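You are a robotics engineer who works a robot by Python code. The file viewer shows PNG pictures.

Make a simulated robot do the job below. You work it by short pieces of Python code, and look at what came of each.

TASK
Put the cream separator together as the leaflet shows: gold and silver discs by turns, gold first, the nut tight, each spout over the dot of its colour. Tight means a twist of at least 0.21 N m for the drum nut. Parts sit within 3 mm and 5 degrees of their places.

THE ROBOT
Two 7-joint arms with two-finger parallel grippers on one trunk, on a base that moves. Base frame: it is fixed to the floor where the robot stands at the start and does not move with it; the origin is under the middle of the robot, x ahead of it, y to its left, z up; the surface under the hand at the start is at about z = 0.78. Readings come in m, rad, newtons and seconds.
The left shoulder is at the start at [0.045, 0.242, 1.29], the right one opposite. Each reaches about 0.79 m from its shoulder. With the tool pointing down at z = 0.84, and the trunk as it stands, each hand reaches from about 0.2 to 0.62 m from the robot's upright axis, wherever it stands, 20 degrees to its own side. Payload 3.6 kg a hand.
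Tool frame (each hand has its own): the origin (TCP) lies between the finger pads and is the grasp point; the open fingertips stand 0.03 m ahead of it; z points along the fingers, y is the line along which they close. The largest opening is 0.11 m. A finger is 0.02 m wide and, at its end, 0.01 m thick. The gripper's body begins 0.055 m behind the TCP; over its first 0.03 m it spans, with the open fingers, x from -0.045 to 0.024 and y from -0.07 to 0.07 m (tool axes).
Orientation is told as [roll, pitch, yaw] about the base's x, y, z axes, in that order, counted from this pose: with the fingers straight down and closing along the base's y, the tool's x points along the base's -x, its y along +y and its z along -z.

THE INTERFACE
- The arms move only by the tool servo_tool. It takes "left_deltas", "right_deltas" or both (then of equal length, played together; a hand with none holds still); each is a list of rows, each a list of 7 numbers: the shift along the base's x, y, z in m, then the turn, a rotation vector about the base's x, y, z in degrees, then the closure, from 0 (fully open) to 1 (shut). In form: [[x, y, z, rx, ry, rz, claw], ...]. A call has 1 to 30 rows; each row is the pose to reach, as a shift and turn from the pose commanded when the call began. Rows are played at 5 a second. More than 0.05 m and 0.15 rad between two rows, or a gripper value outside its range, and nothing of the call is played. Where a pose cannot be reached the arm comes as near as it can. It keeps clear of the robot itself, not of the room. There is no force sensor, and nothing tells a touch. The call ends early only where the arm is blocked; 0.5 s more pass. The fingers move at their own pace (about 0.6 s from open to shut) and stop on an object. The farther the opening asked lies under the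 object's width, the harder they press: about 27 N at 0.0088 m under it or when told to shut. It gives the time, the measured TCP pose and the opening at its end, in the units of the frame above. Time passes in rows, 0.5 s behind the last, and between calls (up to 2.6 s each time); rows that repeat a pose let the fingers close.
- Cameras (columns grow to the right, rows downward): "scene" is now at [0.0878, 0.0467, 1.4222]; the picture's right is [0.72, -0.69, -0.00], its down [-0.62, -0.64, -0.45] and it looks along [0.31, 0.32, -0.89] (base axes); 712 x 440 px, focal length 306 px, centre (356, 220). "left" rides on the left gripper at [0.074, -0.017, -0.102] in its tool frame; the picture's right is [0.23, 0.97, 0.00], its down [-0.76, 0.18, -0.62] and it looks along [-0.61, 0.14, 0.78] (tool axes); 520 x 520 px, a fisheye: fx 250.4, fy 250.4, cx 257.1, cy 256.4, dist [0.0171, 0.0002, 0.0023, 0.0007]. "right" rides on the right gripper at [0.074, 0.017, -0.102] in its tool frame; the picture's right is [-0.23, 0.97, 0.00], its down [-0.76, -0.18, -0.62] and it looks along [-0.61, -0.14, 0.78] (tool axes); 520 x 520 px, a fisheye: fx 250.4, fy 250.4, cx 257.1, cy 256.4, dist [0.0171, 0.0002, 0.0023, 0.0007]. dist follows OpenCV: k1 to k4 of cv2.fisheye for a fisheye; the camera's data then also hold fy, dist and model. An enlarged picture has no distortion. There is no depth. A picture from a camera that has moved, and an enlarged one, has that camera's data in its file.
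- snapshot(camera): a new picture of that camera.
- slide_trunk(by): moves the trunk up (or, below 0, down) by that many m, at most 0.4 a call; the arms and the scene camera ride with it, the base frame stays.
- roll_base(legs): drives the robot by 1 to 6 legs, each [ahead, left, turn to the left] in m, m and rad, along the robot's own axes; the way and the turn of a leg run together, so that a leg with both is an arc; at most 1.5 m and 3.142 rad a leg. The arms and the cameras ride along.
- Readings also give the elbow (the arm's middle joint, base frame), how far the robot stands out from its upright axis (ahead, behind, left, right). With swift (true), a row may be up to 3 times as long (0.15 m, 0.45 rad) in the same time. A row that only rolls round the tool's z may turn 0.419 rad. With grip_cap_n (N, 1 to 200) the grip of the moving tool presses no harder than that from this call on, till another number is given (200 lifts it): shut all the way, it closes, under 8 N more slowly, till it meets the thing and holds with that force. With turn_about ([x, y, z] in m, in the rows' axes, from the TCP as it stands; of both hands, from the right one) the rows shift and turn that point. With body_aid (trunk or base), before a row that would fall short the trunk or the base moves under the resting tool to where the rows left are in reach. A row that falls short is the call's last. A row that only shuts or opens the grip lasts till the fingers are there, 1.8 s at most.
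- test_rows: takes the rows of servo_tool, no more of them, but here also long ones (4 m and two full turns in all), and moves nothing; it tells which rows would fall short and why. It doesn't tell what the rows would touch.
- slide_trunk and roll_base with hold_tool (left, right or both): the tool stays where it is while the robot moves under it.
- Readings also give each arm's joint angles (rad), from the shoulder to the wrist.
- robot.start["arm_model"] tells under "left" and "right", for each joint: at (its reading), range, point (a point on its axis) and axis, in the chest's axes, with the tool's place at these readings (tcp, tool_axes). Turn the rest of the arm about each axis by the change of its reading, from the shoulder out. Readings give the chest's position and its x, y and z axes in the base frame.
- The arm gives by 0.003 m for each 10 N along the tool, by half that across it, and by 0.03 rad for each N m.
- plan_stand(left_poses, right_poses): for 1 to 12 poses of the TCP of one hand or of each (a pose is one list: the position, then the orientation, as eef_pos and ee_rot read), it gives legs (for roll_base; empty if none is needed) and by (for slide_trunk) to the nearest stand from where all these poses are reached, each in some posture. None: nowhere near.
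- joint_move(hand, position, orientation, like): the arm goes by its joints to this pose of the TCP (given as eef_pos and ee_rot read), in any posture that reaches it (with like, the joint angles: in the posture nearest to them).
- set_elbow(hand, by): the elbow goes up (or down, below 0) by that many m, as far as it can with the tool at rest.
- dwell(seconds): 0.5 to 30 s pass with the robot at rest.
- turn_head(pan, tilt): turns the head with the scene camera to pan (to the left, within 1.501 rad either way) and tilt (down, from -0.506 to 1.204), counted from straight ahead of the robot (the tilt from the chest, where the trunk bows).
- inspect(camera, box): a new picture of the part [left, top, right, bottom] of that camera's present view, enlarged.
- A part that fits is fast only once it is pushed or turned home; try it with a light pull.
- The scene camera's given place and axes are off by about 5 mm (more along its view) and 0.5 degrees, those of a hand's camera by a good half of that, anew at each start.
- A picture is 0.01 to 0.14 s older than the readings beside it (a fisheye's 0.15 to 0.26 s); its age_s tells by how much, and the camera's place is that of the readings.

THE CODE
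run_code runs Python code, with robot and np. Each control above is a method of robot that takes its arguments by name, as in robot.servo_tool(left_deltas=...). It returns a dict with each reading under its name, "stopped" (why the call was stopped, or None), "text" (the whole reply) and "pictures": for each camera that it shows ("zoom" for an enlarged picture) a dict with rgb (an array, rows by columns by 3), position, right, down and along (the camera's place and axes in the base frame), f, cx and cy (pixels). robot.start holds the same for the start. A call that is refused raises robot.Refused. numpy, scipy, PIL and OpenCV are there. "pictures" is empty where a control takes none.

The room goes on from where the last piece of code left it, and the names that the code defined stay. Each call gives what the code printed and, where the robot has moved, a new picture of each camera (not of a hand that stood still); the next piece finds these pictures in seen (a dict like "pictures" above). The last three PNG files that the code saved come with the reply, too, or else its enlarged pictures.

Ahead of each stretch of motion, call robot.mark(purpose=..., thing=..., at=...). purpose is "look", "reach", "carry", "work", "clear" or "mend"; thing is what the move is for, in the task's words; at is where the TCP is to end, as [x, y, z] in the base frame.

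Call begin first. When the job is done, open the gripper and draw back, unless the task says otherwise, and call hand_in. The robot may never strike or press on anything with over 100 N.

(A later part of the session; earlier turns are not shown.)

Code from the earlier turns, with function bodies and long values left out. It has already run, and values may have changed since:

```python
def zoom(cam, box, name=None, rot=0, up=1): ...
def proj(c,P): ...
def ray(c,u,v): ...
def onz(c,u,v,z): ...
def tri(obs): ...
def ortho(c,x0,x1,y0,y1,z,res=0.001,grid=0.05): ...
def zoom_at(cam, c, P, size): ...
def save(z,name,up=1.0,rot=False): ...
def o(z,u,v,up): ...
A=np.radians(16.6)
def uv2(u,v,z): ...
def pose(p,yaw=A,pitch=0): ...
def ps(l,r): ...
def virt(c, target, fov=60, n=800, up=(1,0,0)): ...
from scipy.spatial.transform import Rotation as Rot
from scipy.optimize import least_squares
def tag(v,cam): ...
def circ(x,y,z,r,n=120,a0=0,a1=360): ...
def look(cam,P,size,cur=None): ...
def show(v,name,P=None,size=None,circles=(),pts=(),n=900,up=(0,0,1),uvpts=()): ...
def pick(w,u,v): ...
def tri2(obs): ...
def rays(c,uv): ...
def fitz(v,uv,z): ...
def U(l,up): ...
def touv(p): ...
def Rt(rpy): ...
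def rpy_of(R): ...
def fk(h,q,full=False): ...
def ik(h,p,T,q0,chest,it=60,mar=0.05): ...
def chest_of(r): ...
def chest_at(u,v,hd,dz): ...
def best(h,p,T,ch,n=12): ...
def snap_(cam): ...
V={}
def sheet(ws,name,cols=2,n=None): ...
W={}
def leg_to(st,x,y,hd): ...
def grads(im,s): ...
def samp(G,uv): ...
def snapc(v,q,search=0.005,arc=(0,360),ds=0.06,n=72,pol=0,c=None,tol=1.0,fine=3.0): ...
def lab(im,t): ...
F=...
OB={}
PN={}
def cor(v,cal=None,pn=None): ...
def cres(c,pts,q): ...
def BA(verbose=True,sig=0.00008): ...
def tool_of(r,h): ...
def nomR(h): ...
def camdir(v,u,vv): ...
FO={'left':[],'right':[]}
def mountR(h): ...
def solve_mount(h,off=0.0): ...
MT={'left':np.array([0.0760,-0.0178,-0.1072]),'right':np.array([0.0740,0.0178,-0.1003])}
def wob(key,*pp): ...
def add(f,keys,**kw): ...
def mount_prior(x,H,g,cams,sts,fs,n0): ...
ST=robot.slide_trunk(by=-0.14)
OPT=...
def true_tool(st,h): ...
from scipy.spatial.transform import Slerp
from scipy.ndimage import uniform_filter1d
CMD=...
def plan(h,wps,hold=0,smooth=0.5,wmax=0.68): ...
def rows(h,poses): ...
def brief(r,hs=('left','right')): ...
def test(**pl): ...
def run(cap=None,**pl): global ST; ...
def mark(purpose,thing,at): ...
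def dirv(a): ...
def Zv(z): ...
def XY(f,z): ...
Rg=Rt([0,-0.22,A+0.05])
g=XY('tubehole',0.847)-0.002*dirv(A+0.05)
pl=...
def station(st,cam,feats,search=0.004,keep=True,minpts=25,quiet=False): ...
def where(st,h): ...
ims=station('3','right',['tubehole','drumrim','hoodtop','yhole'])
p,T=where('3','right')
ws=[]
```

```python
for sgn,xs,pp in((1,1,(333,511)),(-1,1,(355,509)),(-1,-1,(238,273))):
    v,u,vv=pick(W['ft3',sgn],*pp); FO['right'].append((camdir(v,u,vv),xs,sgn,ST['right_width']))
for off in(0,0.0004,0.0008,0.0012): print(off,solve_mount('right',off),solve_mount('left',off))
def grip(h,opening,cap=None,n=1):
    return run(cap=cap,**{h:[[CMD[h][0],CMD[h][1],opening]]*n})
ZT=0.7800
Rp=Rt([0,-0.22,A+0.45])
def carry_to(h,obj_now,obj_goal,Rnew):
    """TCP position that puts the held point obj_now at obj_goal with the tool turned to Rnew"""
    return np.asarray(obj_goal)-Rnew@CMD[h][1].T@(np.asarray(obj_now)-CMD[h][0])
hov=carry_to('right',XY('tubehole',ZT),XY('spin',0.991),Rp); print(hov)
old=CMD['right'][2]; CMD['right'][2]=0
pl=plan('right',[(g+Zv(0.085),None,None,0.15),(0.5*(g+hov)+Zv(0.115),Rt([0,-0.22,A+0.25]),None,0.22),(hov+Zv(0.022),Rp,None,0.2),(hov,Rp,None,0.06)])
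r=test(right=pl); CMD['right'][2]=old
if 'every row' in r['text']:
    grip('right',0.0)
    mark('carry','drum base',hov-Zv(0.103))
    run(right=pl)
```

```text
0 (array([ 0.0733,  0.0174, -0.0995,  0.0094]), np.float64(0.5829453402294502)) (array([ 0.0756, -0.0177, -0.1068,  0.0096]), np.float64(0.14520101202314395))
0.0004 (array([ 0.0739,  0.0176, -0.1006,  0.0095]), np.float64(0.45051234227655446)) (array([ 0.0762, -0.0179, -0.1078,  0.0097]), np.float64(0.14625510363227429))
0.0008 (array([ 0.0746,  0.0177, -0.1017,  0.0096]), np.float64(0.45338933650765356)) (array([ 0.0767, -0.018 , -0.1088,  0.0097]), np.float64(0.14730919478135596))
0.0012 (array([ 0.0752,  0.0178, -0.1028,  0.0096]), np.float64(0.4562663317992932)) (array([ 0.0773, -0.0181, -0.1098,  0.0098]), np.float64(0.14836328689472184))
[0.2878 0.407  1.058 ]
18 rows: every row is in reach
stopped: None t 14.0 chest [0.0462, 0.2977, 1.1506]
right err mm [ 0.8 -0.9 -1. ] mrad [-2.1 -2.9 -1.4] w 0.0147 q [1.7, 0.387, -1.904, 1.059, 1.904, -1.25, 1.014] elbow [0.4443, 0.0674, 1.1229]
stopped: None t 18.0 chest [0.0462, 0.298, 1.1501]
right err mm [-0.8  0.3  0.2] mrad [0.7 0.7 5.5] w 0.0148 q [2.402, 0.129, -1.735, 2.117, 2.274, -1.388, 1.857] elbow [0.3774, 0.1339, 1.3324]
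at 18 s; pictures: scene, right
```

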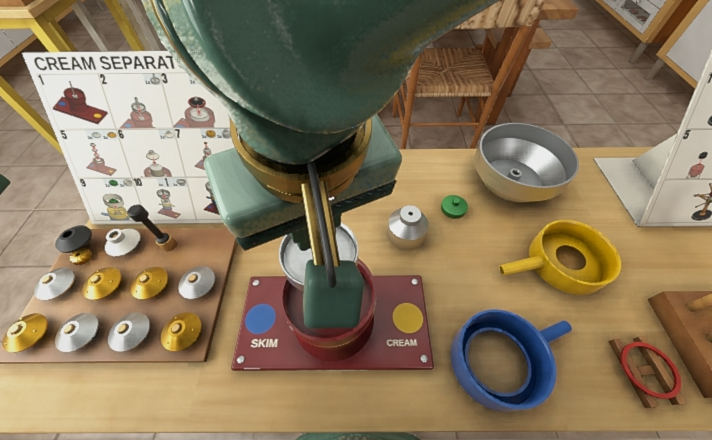

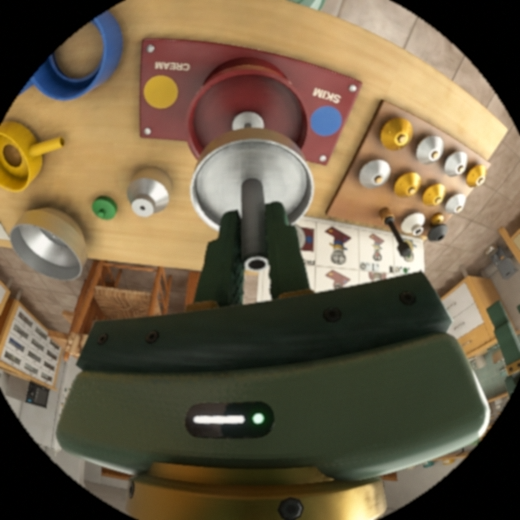

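```python
MT={'left':np.array([0.0765,-0.0180,-0.1083]),'right':np.array([0.0743,0.0177,-0.1011])}
BA(0)
ims=station('4','right',[('collar',dict(arc=(-100,100))),('hrim',dict(arc=(-80,80))),'ydot','bdot','hoodtop','d00','d01'])
ims+=station('4','left',['collar','bdot','d00','d01','d21','disthole','whitehole','hoodtop'])
ims+=station('4','scene',['ydot','bdot','hoodtop','yhole','ring','d00','d21'])
BA(1)
where('4','right')
def held(st,cams,q,name=None,search=0.003,fixr=True,zsig=0.002,**kw):
    q=np.array(q,float); vs=[]; z0=q[2]; r0=q[3]
    for cam in cams:
        o_=dict(kw)
        if isinstance(cam,tuple): cam,k2=cam; o_.update(k2)
        v=look(cam,q[:3],max(2.4*q[3]+2*search+0.003,0.02),V[st,cam,'all']); v['st']=(st,cam); vs.append((v,o_))
    for sr,ds in((search,0.03),(0.0008,0.01)):
        got=[];ims=[]
        for v,o_ in vs:
            pts,im=snapc(v,q,search=sr,ds=ds,**o_); ims.append(lab(im,f"{name} {v['cam']} {len(pts)}"))
            if len(pts)>=15: got.append((v,pts))
        def res(x): return np.concatenate([[(x[2]-z0)/zsig,(x[3]-r0)/(0.00008 if fixr else 0.005)]]+[cres(cor(v),p,x)/(0.0001*np.sqrt(len(p)/3)) for v,p in got])
        q=least_squares(res,q,x_scale=1e-3,loss='soft_l1').x
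    print(name,np.round(q*1000,2),'off axis mm',np.round((q[:2]-F['spin'][:2])*1000,2),[(v['cam'],len(p),round(float(np.sqrt(np.mean(cres(cor(v),p,q)**2)))*1000,2)) for v,p in got])
    return q,ims
dz=0.991-ZT
q1,i1=held('4',['right','left','scene'],np.r_[XY('spin',F['drumrim'][2]+dz),F['drumrim'][3]],'rim',pol=1)
q2,i2=held('4',['right'],np.r_[XY('spin',F['tubehole'][2]+dz),F['tubehole'][3]],'hole',pol=-1,zsig=0.0004)
sheet(ims+i1+i2,'a.png',6)
v=look('left',XY('spin',1.0),0.13,V['4','left','all']); v['st']=('4','left'); show(v,'b.png',XY('spin',1.0),0.13,circles=[F['spin'],q1,np.r_[q1[:2],q1[2]-0.018,q1[3]]])
```

```text
4 right dpose [-2.3   0.16 -0.92  1.18  2.2   0.7 ] {'collar': (69, 0.04), 'hrim': (62, 0.12), 'ydot': (72, 0.06), 'bdot': (67, 0.06), 'hoodtop': (72, 0.05), 'd00': (71, 0.04), 'd01': (59, 0.05)}
4 left dpose [-0.36  1.45 -0.08  0.07 -1.02  0.17] {'collar': (67, 0.27), 'bdot': (72, 0.1), 'd00': (66, 0.07), 'd01': (57, 0.11), 'd21': (66, 0.08), 'disthole': (53, 0.11), 'whitehole': (72, 0.1), 'hoodtop': (70, 0.11)}
4 scene dpose [ 0.15 -0.1   0.12  0.08 -0.21 -0.06] {'ydot': (72, 0.04), 'bdot': (72, 0.09), 'hoodtop': (72, 0.05), 'yhole': (72, 0.07), 'ring': (70, 0.06), 'd00': (63, 0.05), 'd21': (70, 0.05)}
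scene [  4.95   0.14  10.17  -3.99 -12.61   0.82] +- [0.61 0.6  0.62 0.78 0.87 1.07]
left [-0.21  1.71 -5.94  7.84 -4.13 -6.23] +- [0.46 0.46 0.46 0.84 0.92 1.03]
right [ 0.19 -1.29 -0.46  1.89  4.91  1.23] +- [0.44 0.44 0.46 0.74 0.95 0.98]
collar [288.48 408.26 888.34  15.93] +- [0.46 0.45 0.59 0.02]
spin [288.51 408.17 983.64   2.96] +- [0.46 0.45 0.54 0.02]
  poor ('bdot', '1', 'left') 0.26
  poor ('d21', '1', 'right') 0.29
  poor ('disthole', '1', 'right') 0.32
  poor ('collar', '2', 'left') 0.25
right true-cmd mm [-0.24  0.18  0.97] mrad [-1.9 -0.1  2.6]
rim [ 289.73  409.34 1009.58   40.48] off axis mm [1.23 1.17] [('right', 55, 0.14), ('left', 16, 0.28), ('scene', 39, 0.08)]
hole [ 289.88  409.3  1065.94    4.44] off axis mm [1.37 1.13] [('right', 72, 0.03)]
at 18 s; pictures: a.png, b.png
```

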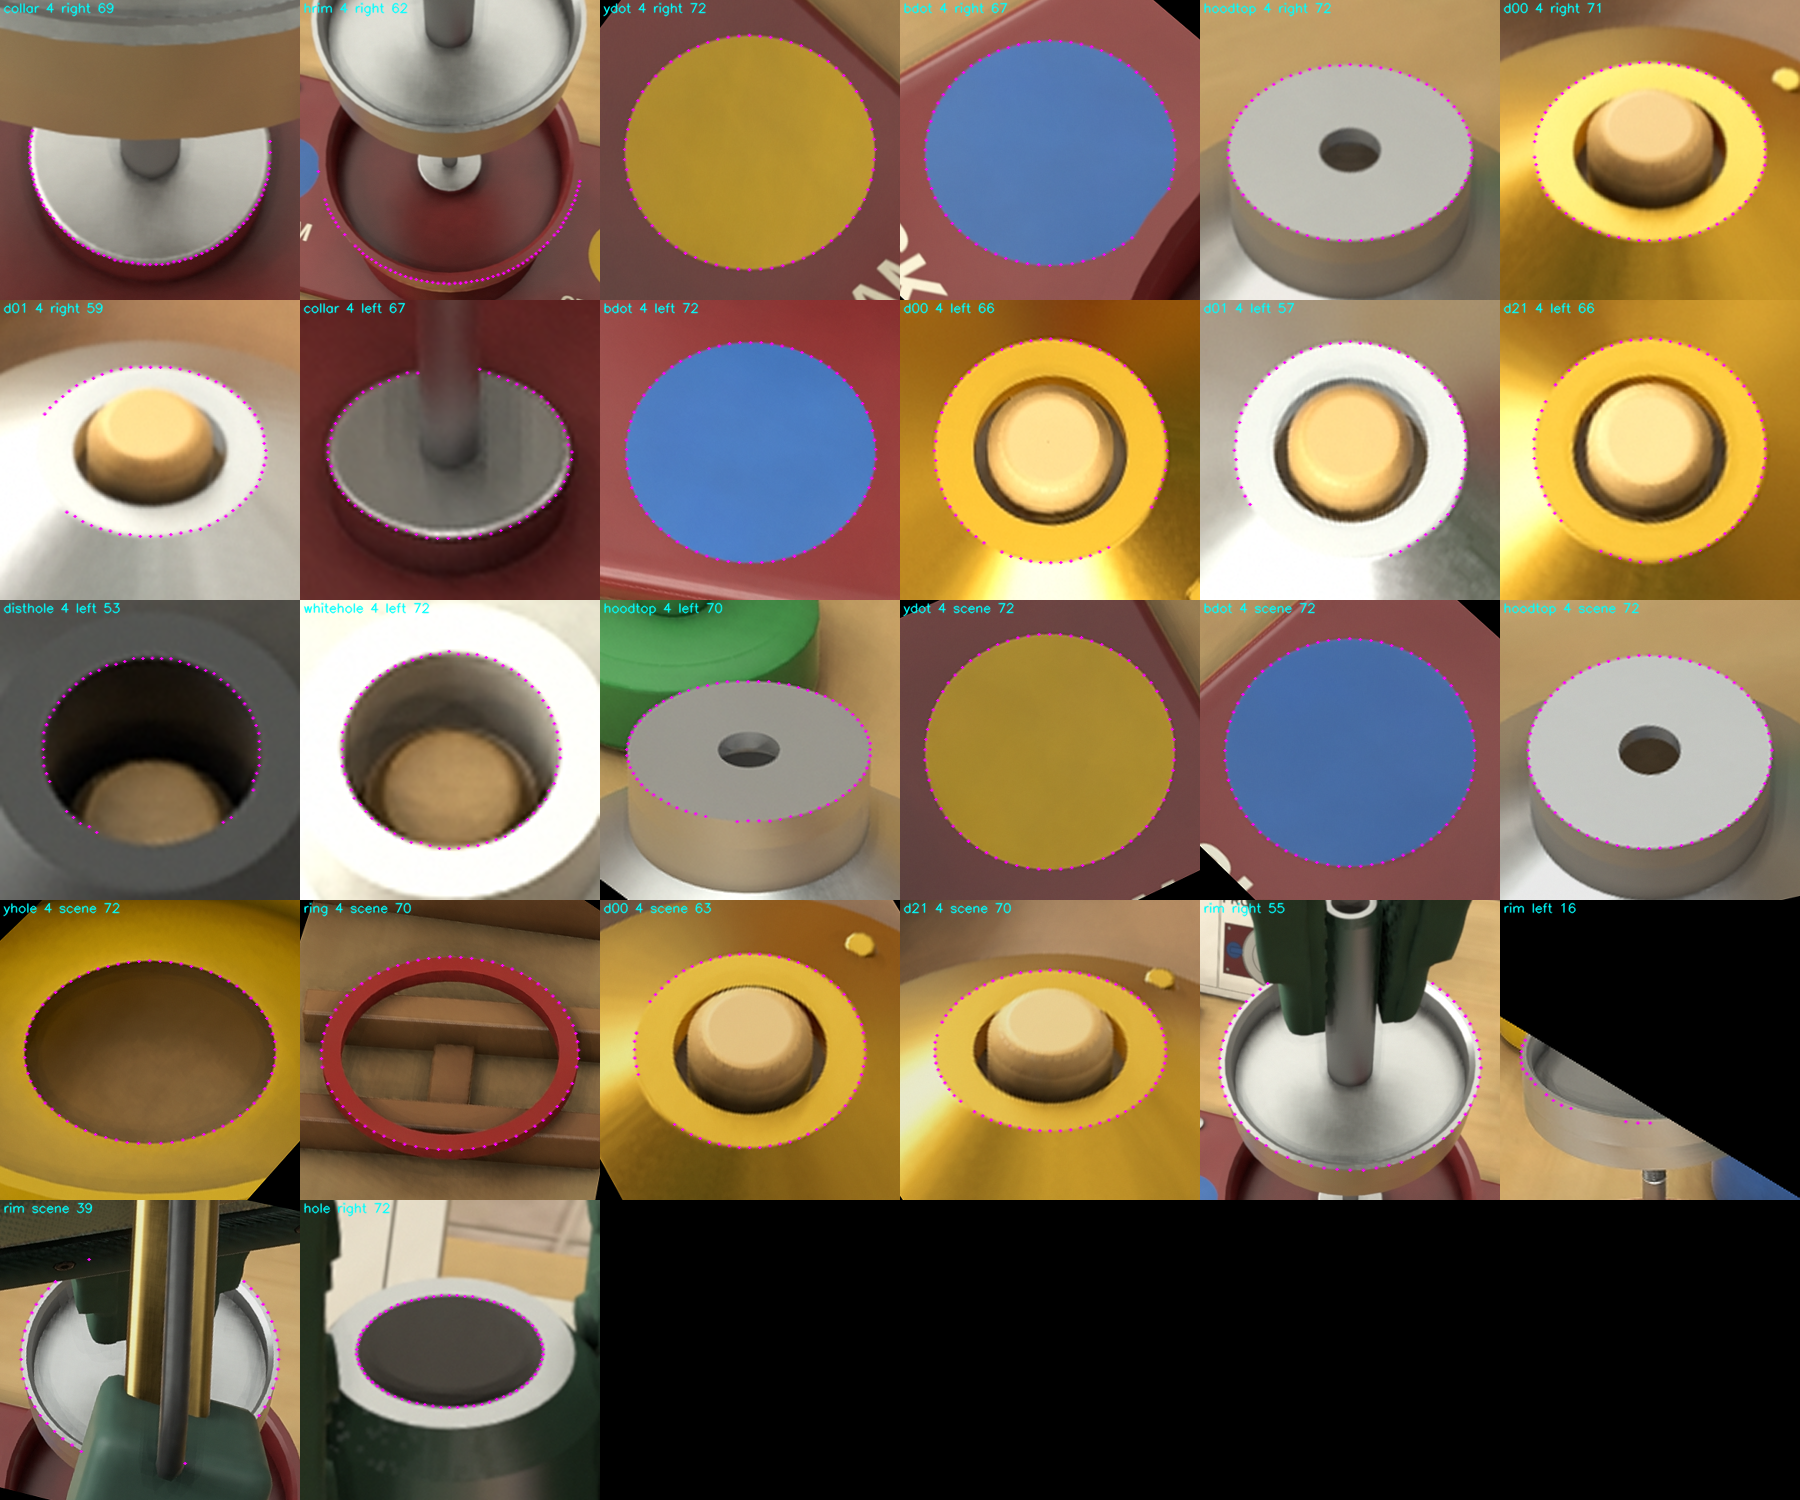

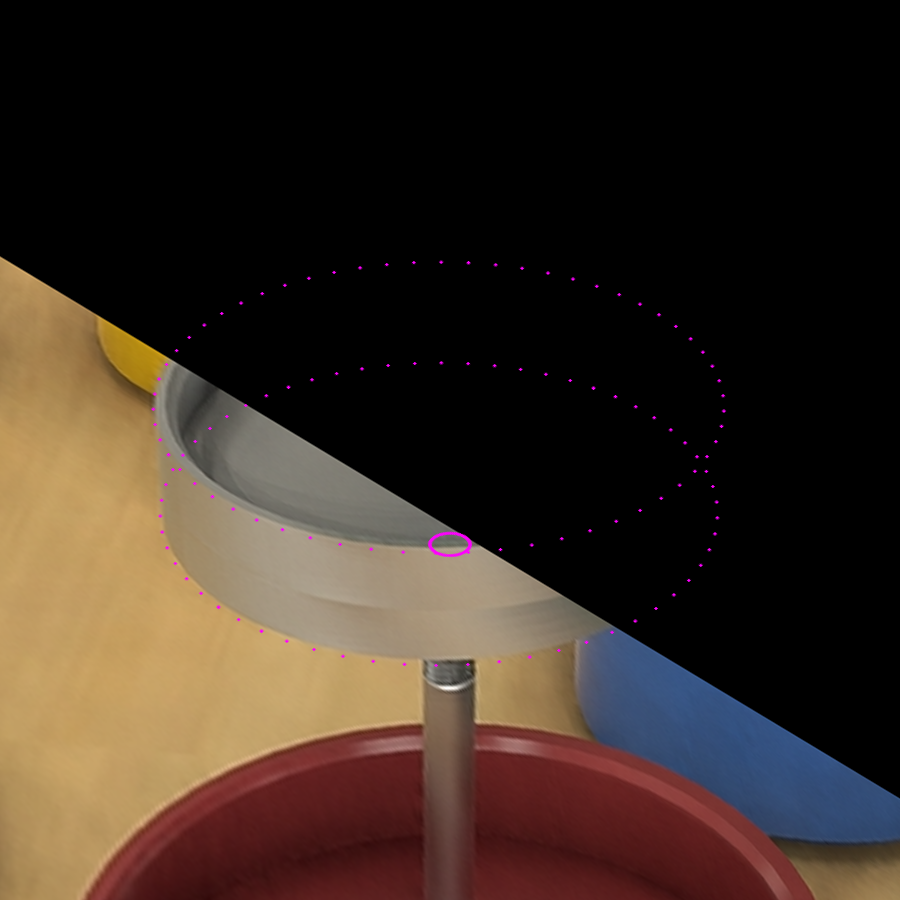

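```python
p3,T3=true_tool('3','right'); p4,T4=true_tool('4','right')
for f,q in(('drumrim',q1),('tubehole',q2)):
    a=T3.T@(F[f][:3]-p3); print(f,F[f],a*1000,T4.T@(q[:3]-p4)*1000,'pred',(p4+T4@a-np.r_[F['spin'][:2],0])*1000)
for f in('drumrim','tubehole'):
    for st,cam in(('3','right'),):
        print(f,np.round(np.sqrt(np.mean(cres(cor(OB[f,st,cam][0]),OB[f,st,cam][1],F[f])**2))*1000,3))
vr=look('right',q1[:3],0.1,V['4','right','all']); vr['st']=('4','right')
w1=show(vr,'a.png',q1[:3],0.1,circles=[q1,np.r_[q1[:2],q1[2]-0.018,q1[3]]],n=1200)
w2=show(V['3','right','drumrim'],'b.png',F['drumrim'][:3],0.1,circles=[F['drumrim'],F['drumrim']-[0,0,0.018,0]],n=1200)
```

```text
drumrim [0.6694 0.2878 0.7991 0.0404] [ 8.8113 -0.0894 47.0079] [ 7.7381  0.2221 48.8778] pred [   0.3661   -0.0372 1011.1747]
tubehole [0.6694 0.2878 0.8549 0.0044] [-3.4787 -0.2032 -7.4636] [-4.567   0.0145 -6.1155] pred [   0.5163    0.0567 1067.0153]
drumrim 0.065
tubehole 0.057
at 18 s; pictures: a.png, b.png
```

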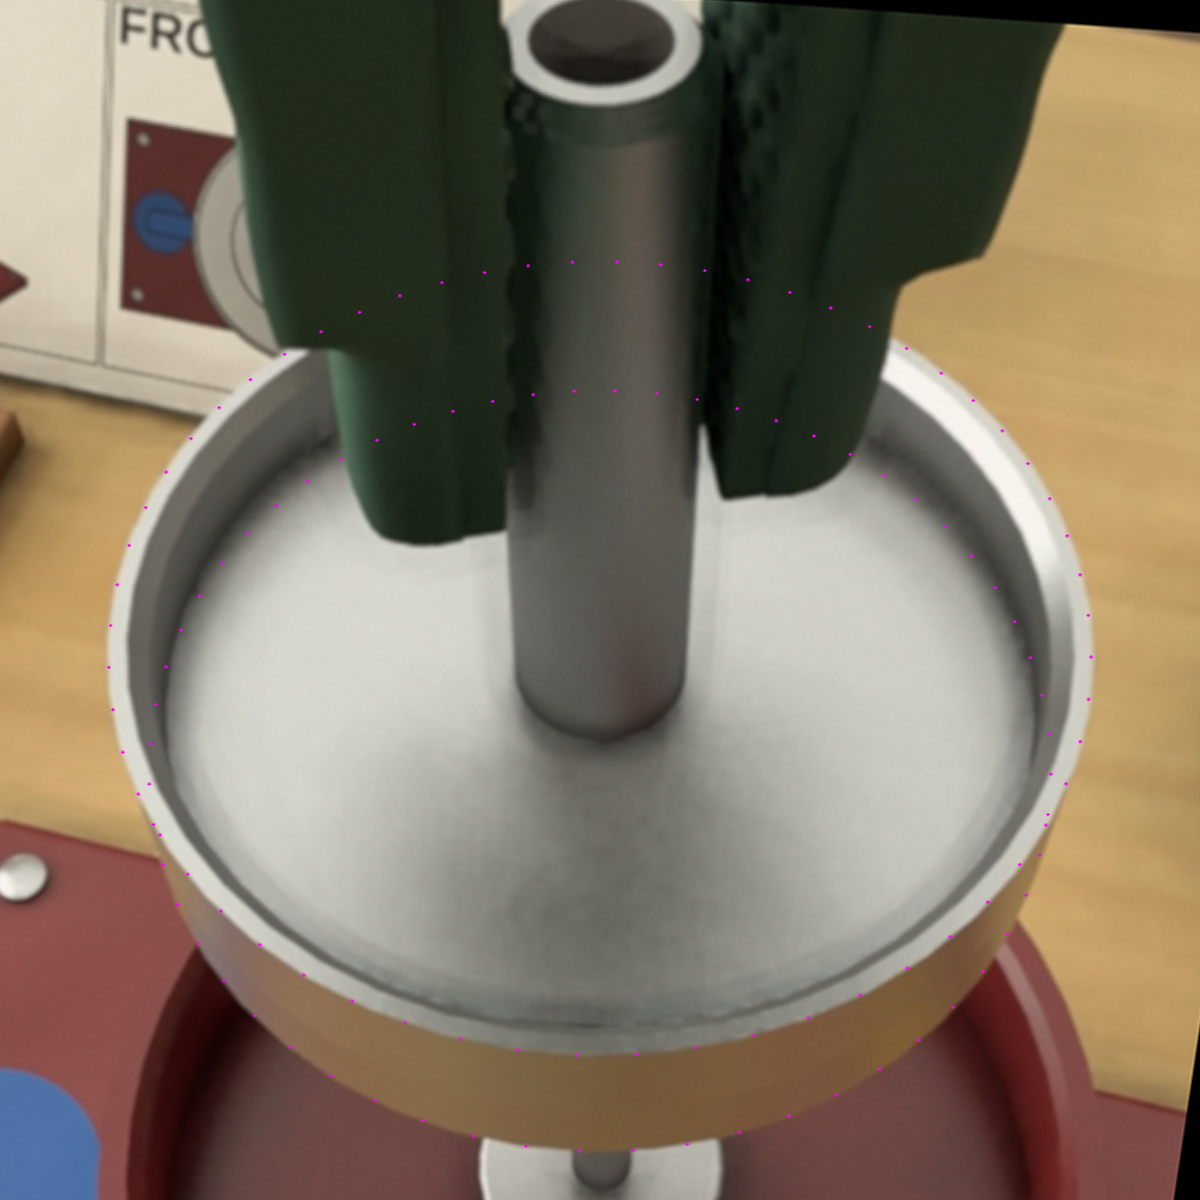

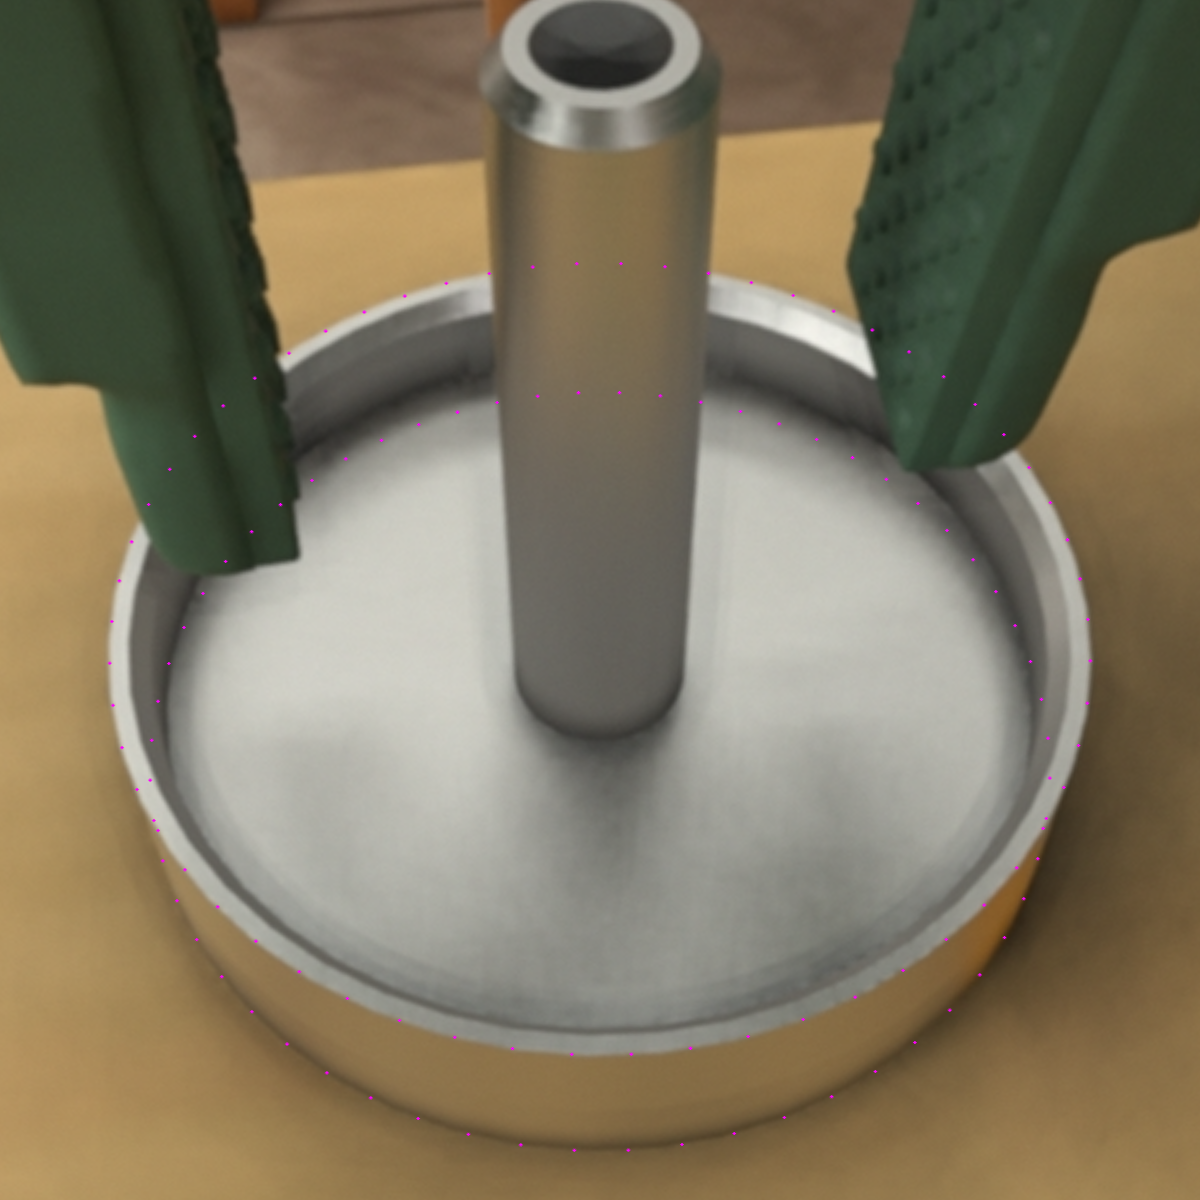

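```python
def camview(v,d,fov,n=1000):
    c=dict(v); c.update(position=np.zeros(3),right=np.array([1.,0,0]),down=np.array([0,1.,0]),along=np.array([0,0,1.]),cx=v['cx']-0.5,cy=v['cy']-0.5)
    return virt(c,d,fov,n,up=(0,1,0))['rgb']
c=cor(vr); d=np.stack([c['right'],c['down'],c['along']],1).T@(q1[:3]-c['position'])
a=camview(vr,d,34); b=camview(V['3','right','drumrim'],d,34)
m=a.copy(); 
for i in range(0,1000,100): m[i:i+50]=b[i:i+50]
save(m,'a.png',1.3)
print(vr['f'],V['3','right','drumrim']['f'])
```

```text
768.6 697.0
at 18 s; pictures: a.png
```

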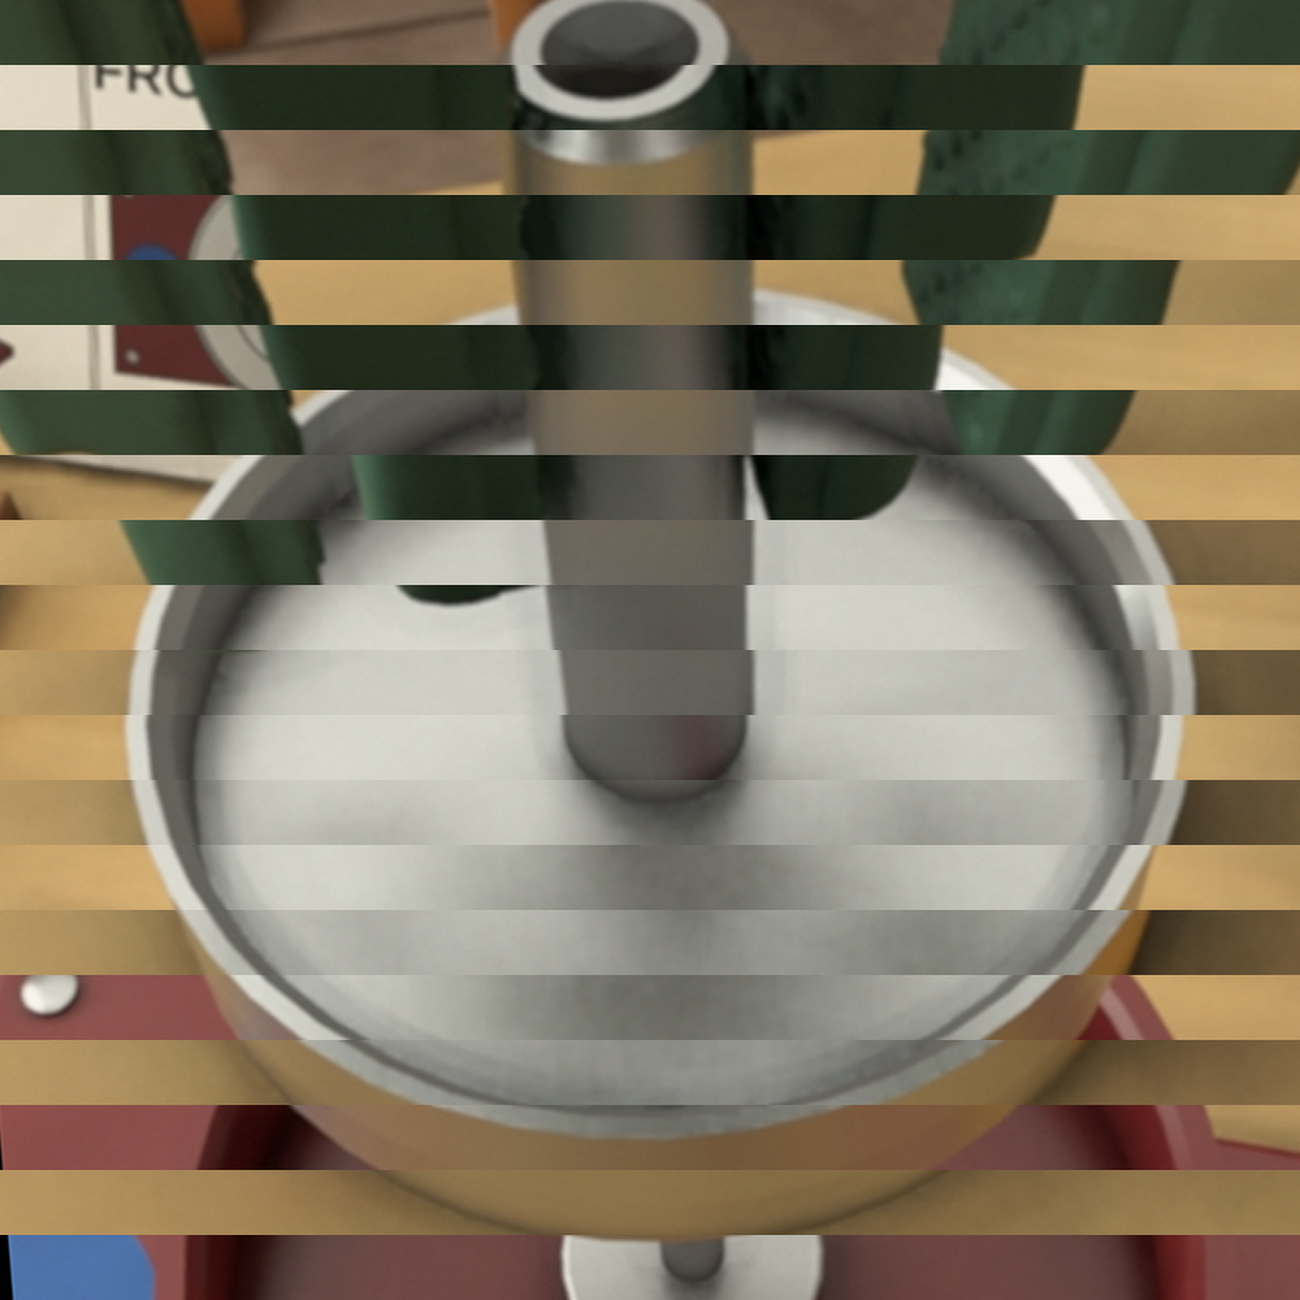

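```python
hov=CMD['right'][0].copy(); c0=hov+[-0.00055,-0.0007,0]
mark('carry','drum base',c0-Zv(0.104))
pl=plan('right',[(c0-Zv(0.004),None,None,0.02),(c0-Zv(0.020),None,None,0.025)],smooth=0.3)
run(right=pl)
cur=snap_('right'); cur['st']=('5','right'); V['5','right','all']=cur
v=look('right',q1[:3]-Zv(0.02),0.11,cur)
b=camview(v,d,34); m=a.copy()
for i in range(0,1000,100): m[i:i+50]=b[i:i+50]
save(m,'a.png',1)
```

```text
stopped: None t 19.5 chest [0.0464, 0.2979, 1.1501]
right err mm [-1.   0.8 -2.1] mrad [0.7 0.7 5.5] w 0.0148 q [2.37, 0.115, -1.77, 2.143, 2.199, -1.351, 1.888] elbow [0.3816, 0.139, 1.3246]
at 20 s; pictures: scene, right, a.png
```

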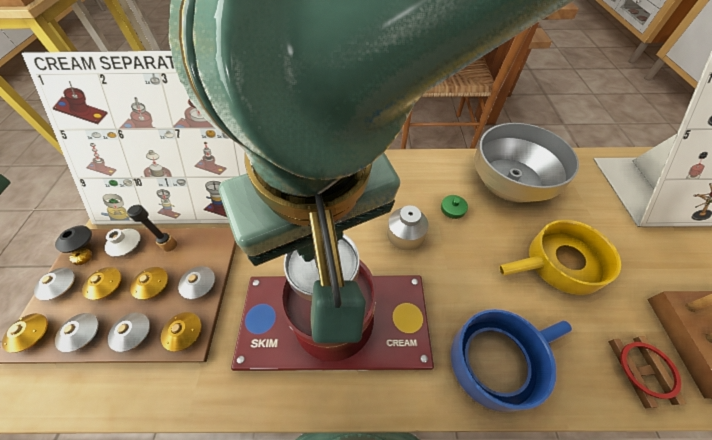

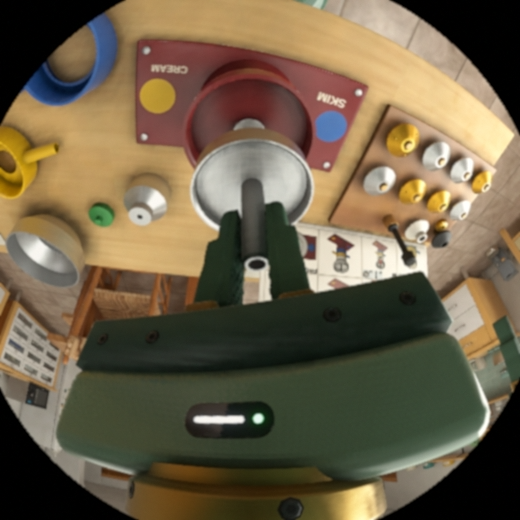

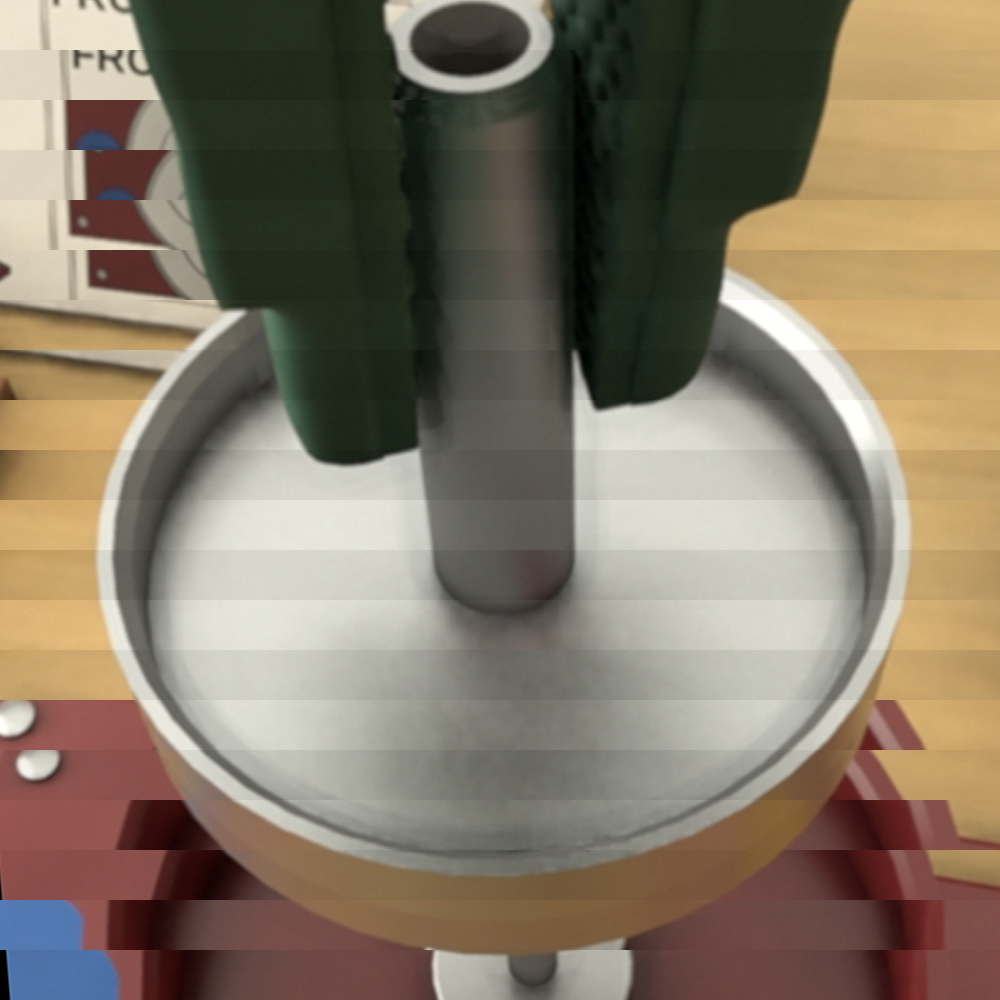

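```python
pl=plan('right',[(c0-Zv(0.097),None,None,0.07),(c0-Zv(0.1055),None,None,0.02)],smooth=0.3)
run(right=pl)
ims=station('6','right',[('hrim',dict(arc=(-90,90))),'ydot','bdot','d00'])
where('6','right')
q1,i1=held('6',['right'],np.r_[XY('spin',0.9068),0.0404],'rim',pol=1)
q2,i2=held('6',['right'],F['spin'],'spin',zsig=0.0002)
v=look('right',XY('spin',0.93),0.15,V['6','right','all']); v['st']=('6','right'); show(v,'a.png',XY('spin',0.93),0.15,circles=[q1,F['spin'],F['hrim']])
sheet(ims+i1+i2,'b.png',6)
```

```text
stopped: None t 20.8 chest [0.0464, 0.2979, 1.1501]
right err mm [-1.8 -0.3 38.6] mrad [0.7 0.7 5.5] w 0.0148 q [2.292, 0.07, -1.854, 2.175, 2.028, -1.281, 1.96] elbow [0.3932, 0.1576, 1.2996]
6 right dpose [ 0.59  2.08 -1.23 -0.48 -0.25 -0.59] {'hrim': (56, 0.12), 'ydot': (72, 0.05), 'bdot': (55, 0.06), 'd00': (70, 0.04)}
right true-cmd mm [-0.74  0.16 41.89] mrad [-1.2 -1.2  2.1]
rim [287.67 407.95 907.75  40.41] off axis mm [-0.84 -0.22] [('right', 17, 0.11)]
spin [287.09 404.05 983.63   2.76] off axis mm [-1.41 -4.12] [('right', 37, 0.06)]
at 21 s; pictures: scene, right, a.png, b.png
```

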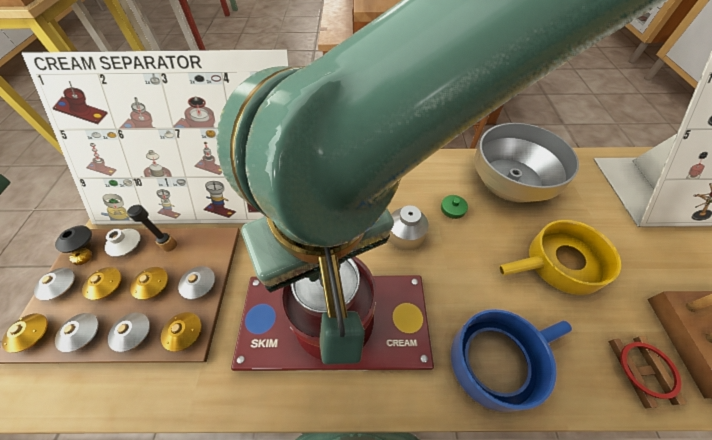

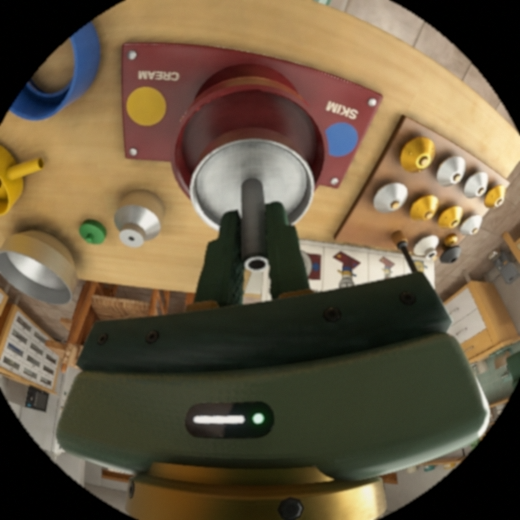

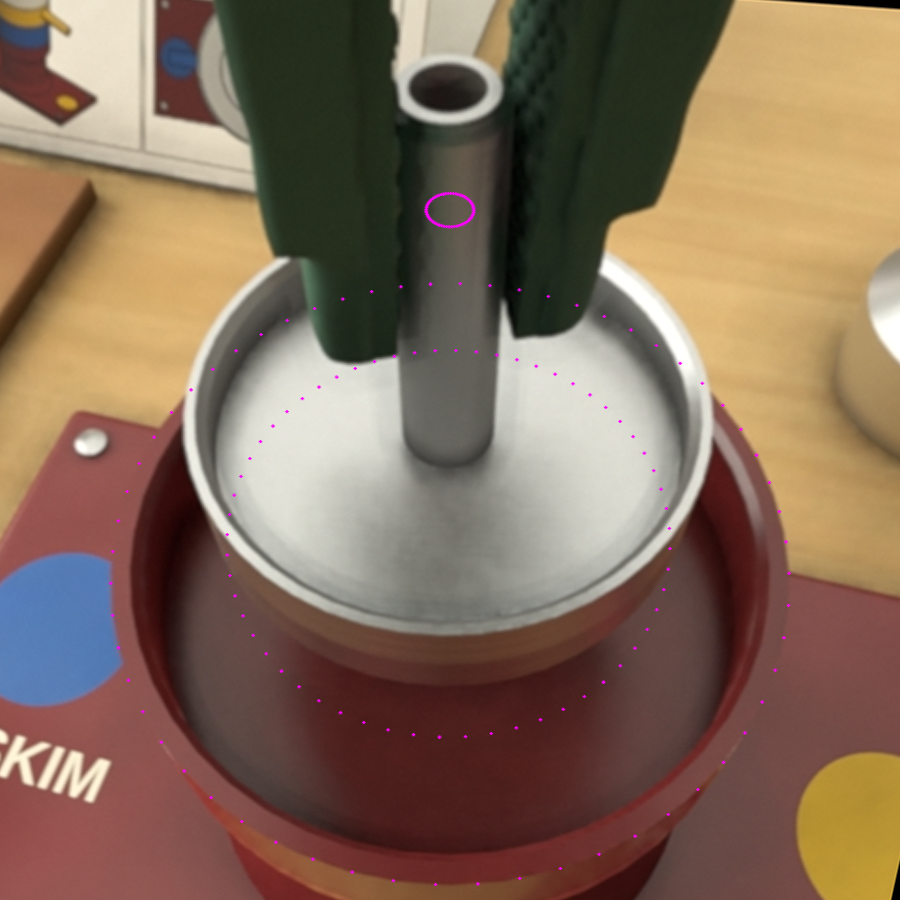

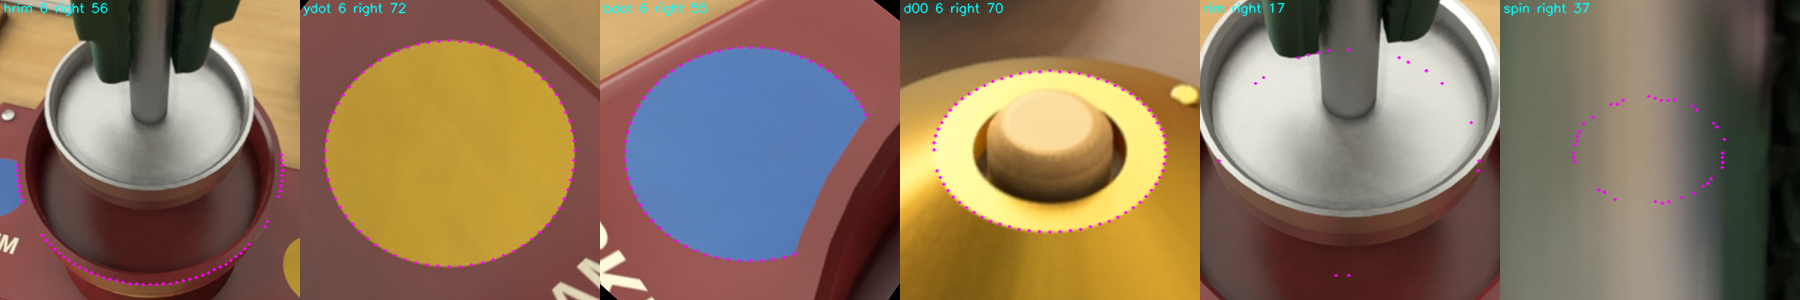

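```python
print(ST['text'])
for x in pl: print(x[0])
```

```text
time_s: 20.8
left_eef_pos: [0.2176, 0.7555, 1.0988]
left_ee_rot: [0.004, 0.001, 0.288]
left_width: 0.1102
left_joint angles: [2.354, 1.445, -1.702, 2.128, 2.869, -2.489, 1.71]
left_elbow: [-0.0375, 0.8431, 1.1808]
right_eef_pos: [0.2855, 0.406, 0.9911]
right_ee_rot: [0.001, -0.22, 0.745]
right_width: 0.0148
right_joint angles: [2.292, 0.07, -1.854, 2.175, 2.028, -1.281, 1.96]
right_elbow: [0.3932, 0.1576, 1.2996]
right hand out of reach, approached as far as the arm can: row 5 (row 5: the arm would meet the robot's body; short by 0.007 m and 0.0 rad)
right joints allow a turn about the tool's z of: [0.0, -5.76]
trunk travel left (down, up): [-0.264, 0.499]
robot x, y, heading: [-0.0201, 0.2783, 0.292]
stands out: [0.433, 0.307, 0.614, 0.309]
chest position: [0.0464, 0.2979, 1.1501]
chest axes: [[0.9424, 0.2802, -0.1828], [-0.2851, 0.9585, -0.0002], [0.1752, 0.0523, 0.9831]]
head pan, tilt: [0.0, 0.949]
[0.2873 0.4063 1.0337]
[0.2873 0.4063 1.0223]
[0.2873 0.4063 1.0097]
[0.2873 0.4063 0.9972]
[0.2873 0.4063 0.9846]
[0.2873 0.4063 0.9721]
[0.2873 0.4063 0.9618]
[0.2873 0.4063 0.957 ]
[0.2873 0.4063 0.9537]
[0.2873 0.4063 0.9525]
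at 21 s; pictures: none, as the robot has not moved
```

```python
def T_(h,rws): return robot.test_rows(**{h+'_deltas':rws})['text']
print(T_('right',[[0,0,0,0,0,0,1]]))
print(T_('right',[[0,0,-0.003,0,0,0,1]]))
print(T_('right',[[0,0,-0.041,0,0,0,1]]))
CMD['right'][0]=np.r_[c0[:2],0.9925]
ax=np.r_[c0[:2]+0.002*dirv(A+0.45)[:2],0]
for dy in(0.4,0.8,1.1,-0.4):
    Rz=Rot.from_euler('z',dy).as_matrix(); p=ax+Rz@(CMD['right'][0]-ax)
    print(dy); test(right=[[p,Rz@Rp,0],[p-Zv(0.02),Rz@Rp,0],[p-Zv(0.041),Rz@Rp,0]])
```

```text
every row is in reach
every row is in reach
right hand would fall short: row 1 (row 1: the arm would meet the robot's body; short by 0.04 m and 0.0 rad; the last pose is in reach with the trunk moved by 0.05 m; with body_aid the robot looks for a place from which the rows are in reach)
0.4
3 rows: every row is in reach
0.8
3 rows: every row is in reach
1.1
3 rows: every row is in reach
-0.4
3 rows: right hand would fall short: row 1, 2, 3 (row 1: the arm would meet the robot's body; short by 0.001 m and 0.401 rad; the last pose is in reach with the trunk moved by 0.05 m; with body_aid the robot looks for a place from which the rows are in reach)
at 21 s; pictures: scene
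```

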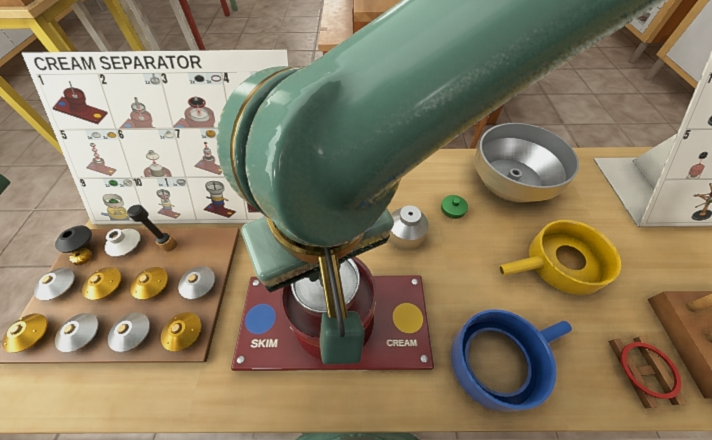

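```python
def go(cap=None,**pl):
    r=test(**pl)
    if 'every row' not in r['text']: raise RuntimeError('not in reach')
    run(cap=cap,**pl)
    for line in ST['text'].split('\n'):
        if 'out of reach' in line or 'short' in line or 'block' in line: print('!!',line); raise RuntimeError('fell short')
CMD['right'][0]=np.r_[c0[:2],0.9934]
Rz=Rot.from_euler('z',0.45).as_matrix(); p=ax+Rz@(CMD['right'][0]-ax)
go(right=plan('right',[(p-Zv(0.012),Rz@Rp,None,0.03),(p-Zv(0.034),None,None,0.05),(p-Zv(0.041),None,None,0.02)],smooth=0.3))
ims=station('7','right',[('hrim',dict(arc=(-90,90))),'ydot','bdot','d00'])
where('7','right')
q1,i1=held('7',['right'],np.r_[XY('spin',0.9068),0.0404],'rim',pol=1)
q2,i2=held('7',['right'],F['spin'],'spin',zsig=0.0002)
v=look('right',XY('spin',0.93),0.15,V['7','right','all']); v['st']=('7','right'); show(v,'a.png',XY('spin',0.93),0.15,circles=[q1,F['spin'],F['hrim']])
sheet(ims+i1+i2,'b.png',6)
```

```text
9 rows: every row is in reach
stopped: None t 22.7 chest [0.0451, 0.2979, 1.1525]
right err mm [-1.7  0.5  1.7] mrad [ 0.1 -5.3  3.2] w 0.0148 q [2.08, 0.134, -1.854, 2.192, 1.854, -1.299, 1.534] elbow [0.424, 0.1434, 1.2446]
7 right dpose [ 0.55 -0.52 -0.3   0.5  -0.52 -2.36] {'hrim': (68, 0.12), 'ydot': (72, 0.06), 'd00': (70, 0.05)}
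right true-cmd mm [-0.63 -0.27  2.77] mrad [ 0.3 -3.6  1.1]
rim [288.21 407.91 906.94  40.4 ] off axis mm [-0.29 -0.26] [('right', 55, 0.05)]
spin [286.06 403.26 983.64   2.95] off axis mm [-2.45 -4.91] [('right', 25, 0.03)]
at 23 s; pictures: scene, right, a.png, b.png
```

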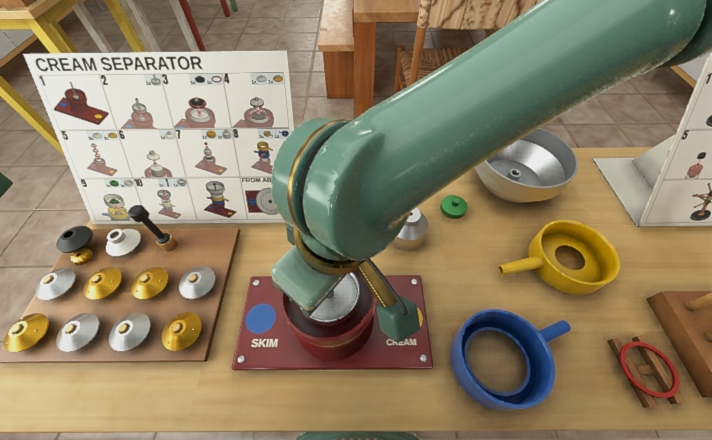

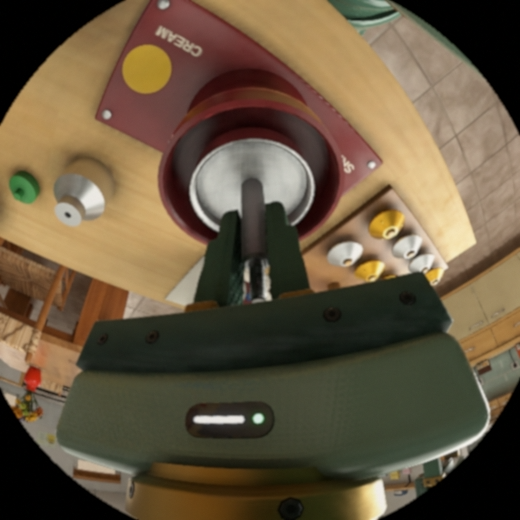

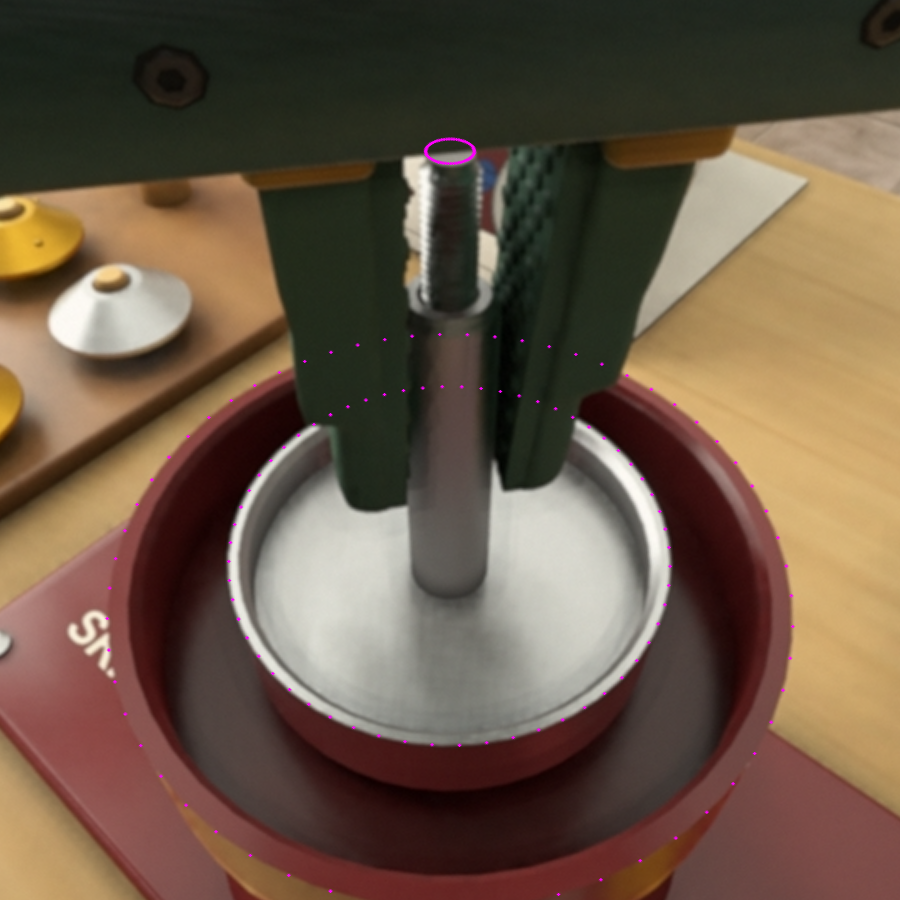

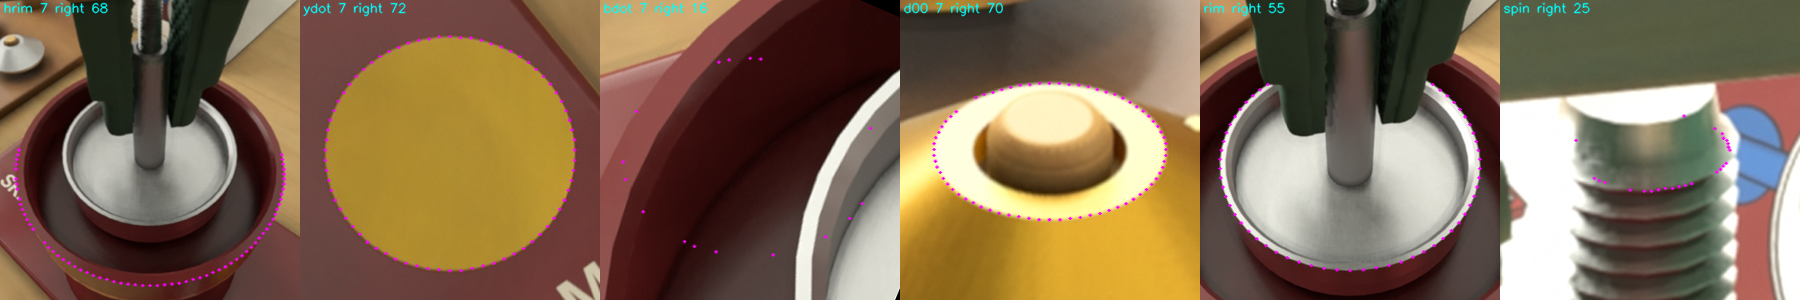

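```python
print(F['ring'],touv(F['ring']))
q=F['ring']
ws=[]
for key in(('0','left','ring'),('2','scene','ring'),('1','right','ring')):
    ws.append(show(V[key],None,q[:3],0.1,circles=[q,q-[0,0,0.004,0],np.r_[q[:3],0.031]],n=700))
c=cor(V['0','right','ring']); im=ortho(c,q[0]-0.07,q[0]+0.07,q[1]-0.07,q[1]+0.07,0.796,0.0002,0.02)[:700,:700]
sheet(ws+[im],'a.png',2)
```

```text
[ 0.3484 -0.0496  0.7997  0.0365] [ 0.3197 -0.1471  0.7997]
at 23 s; pictures: a.png
```

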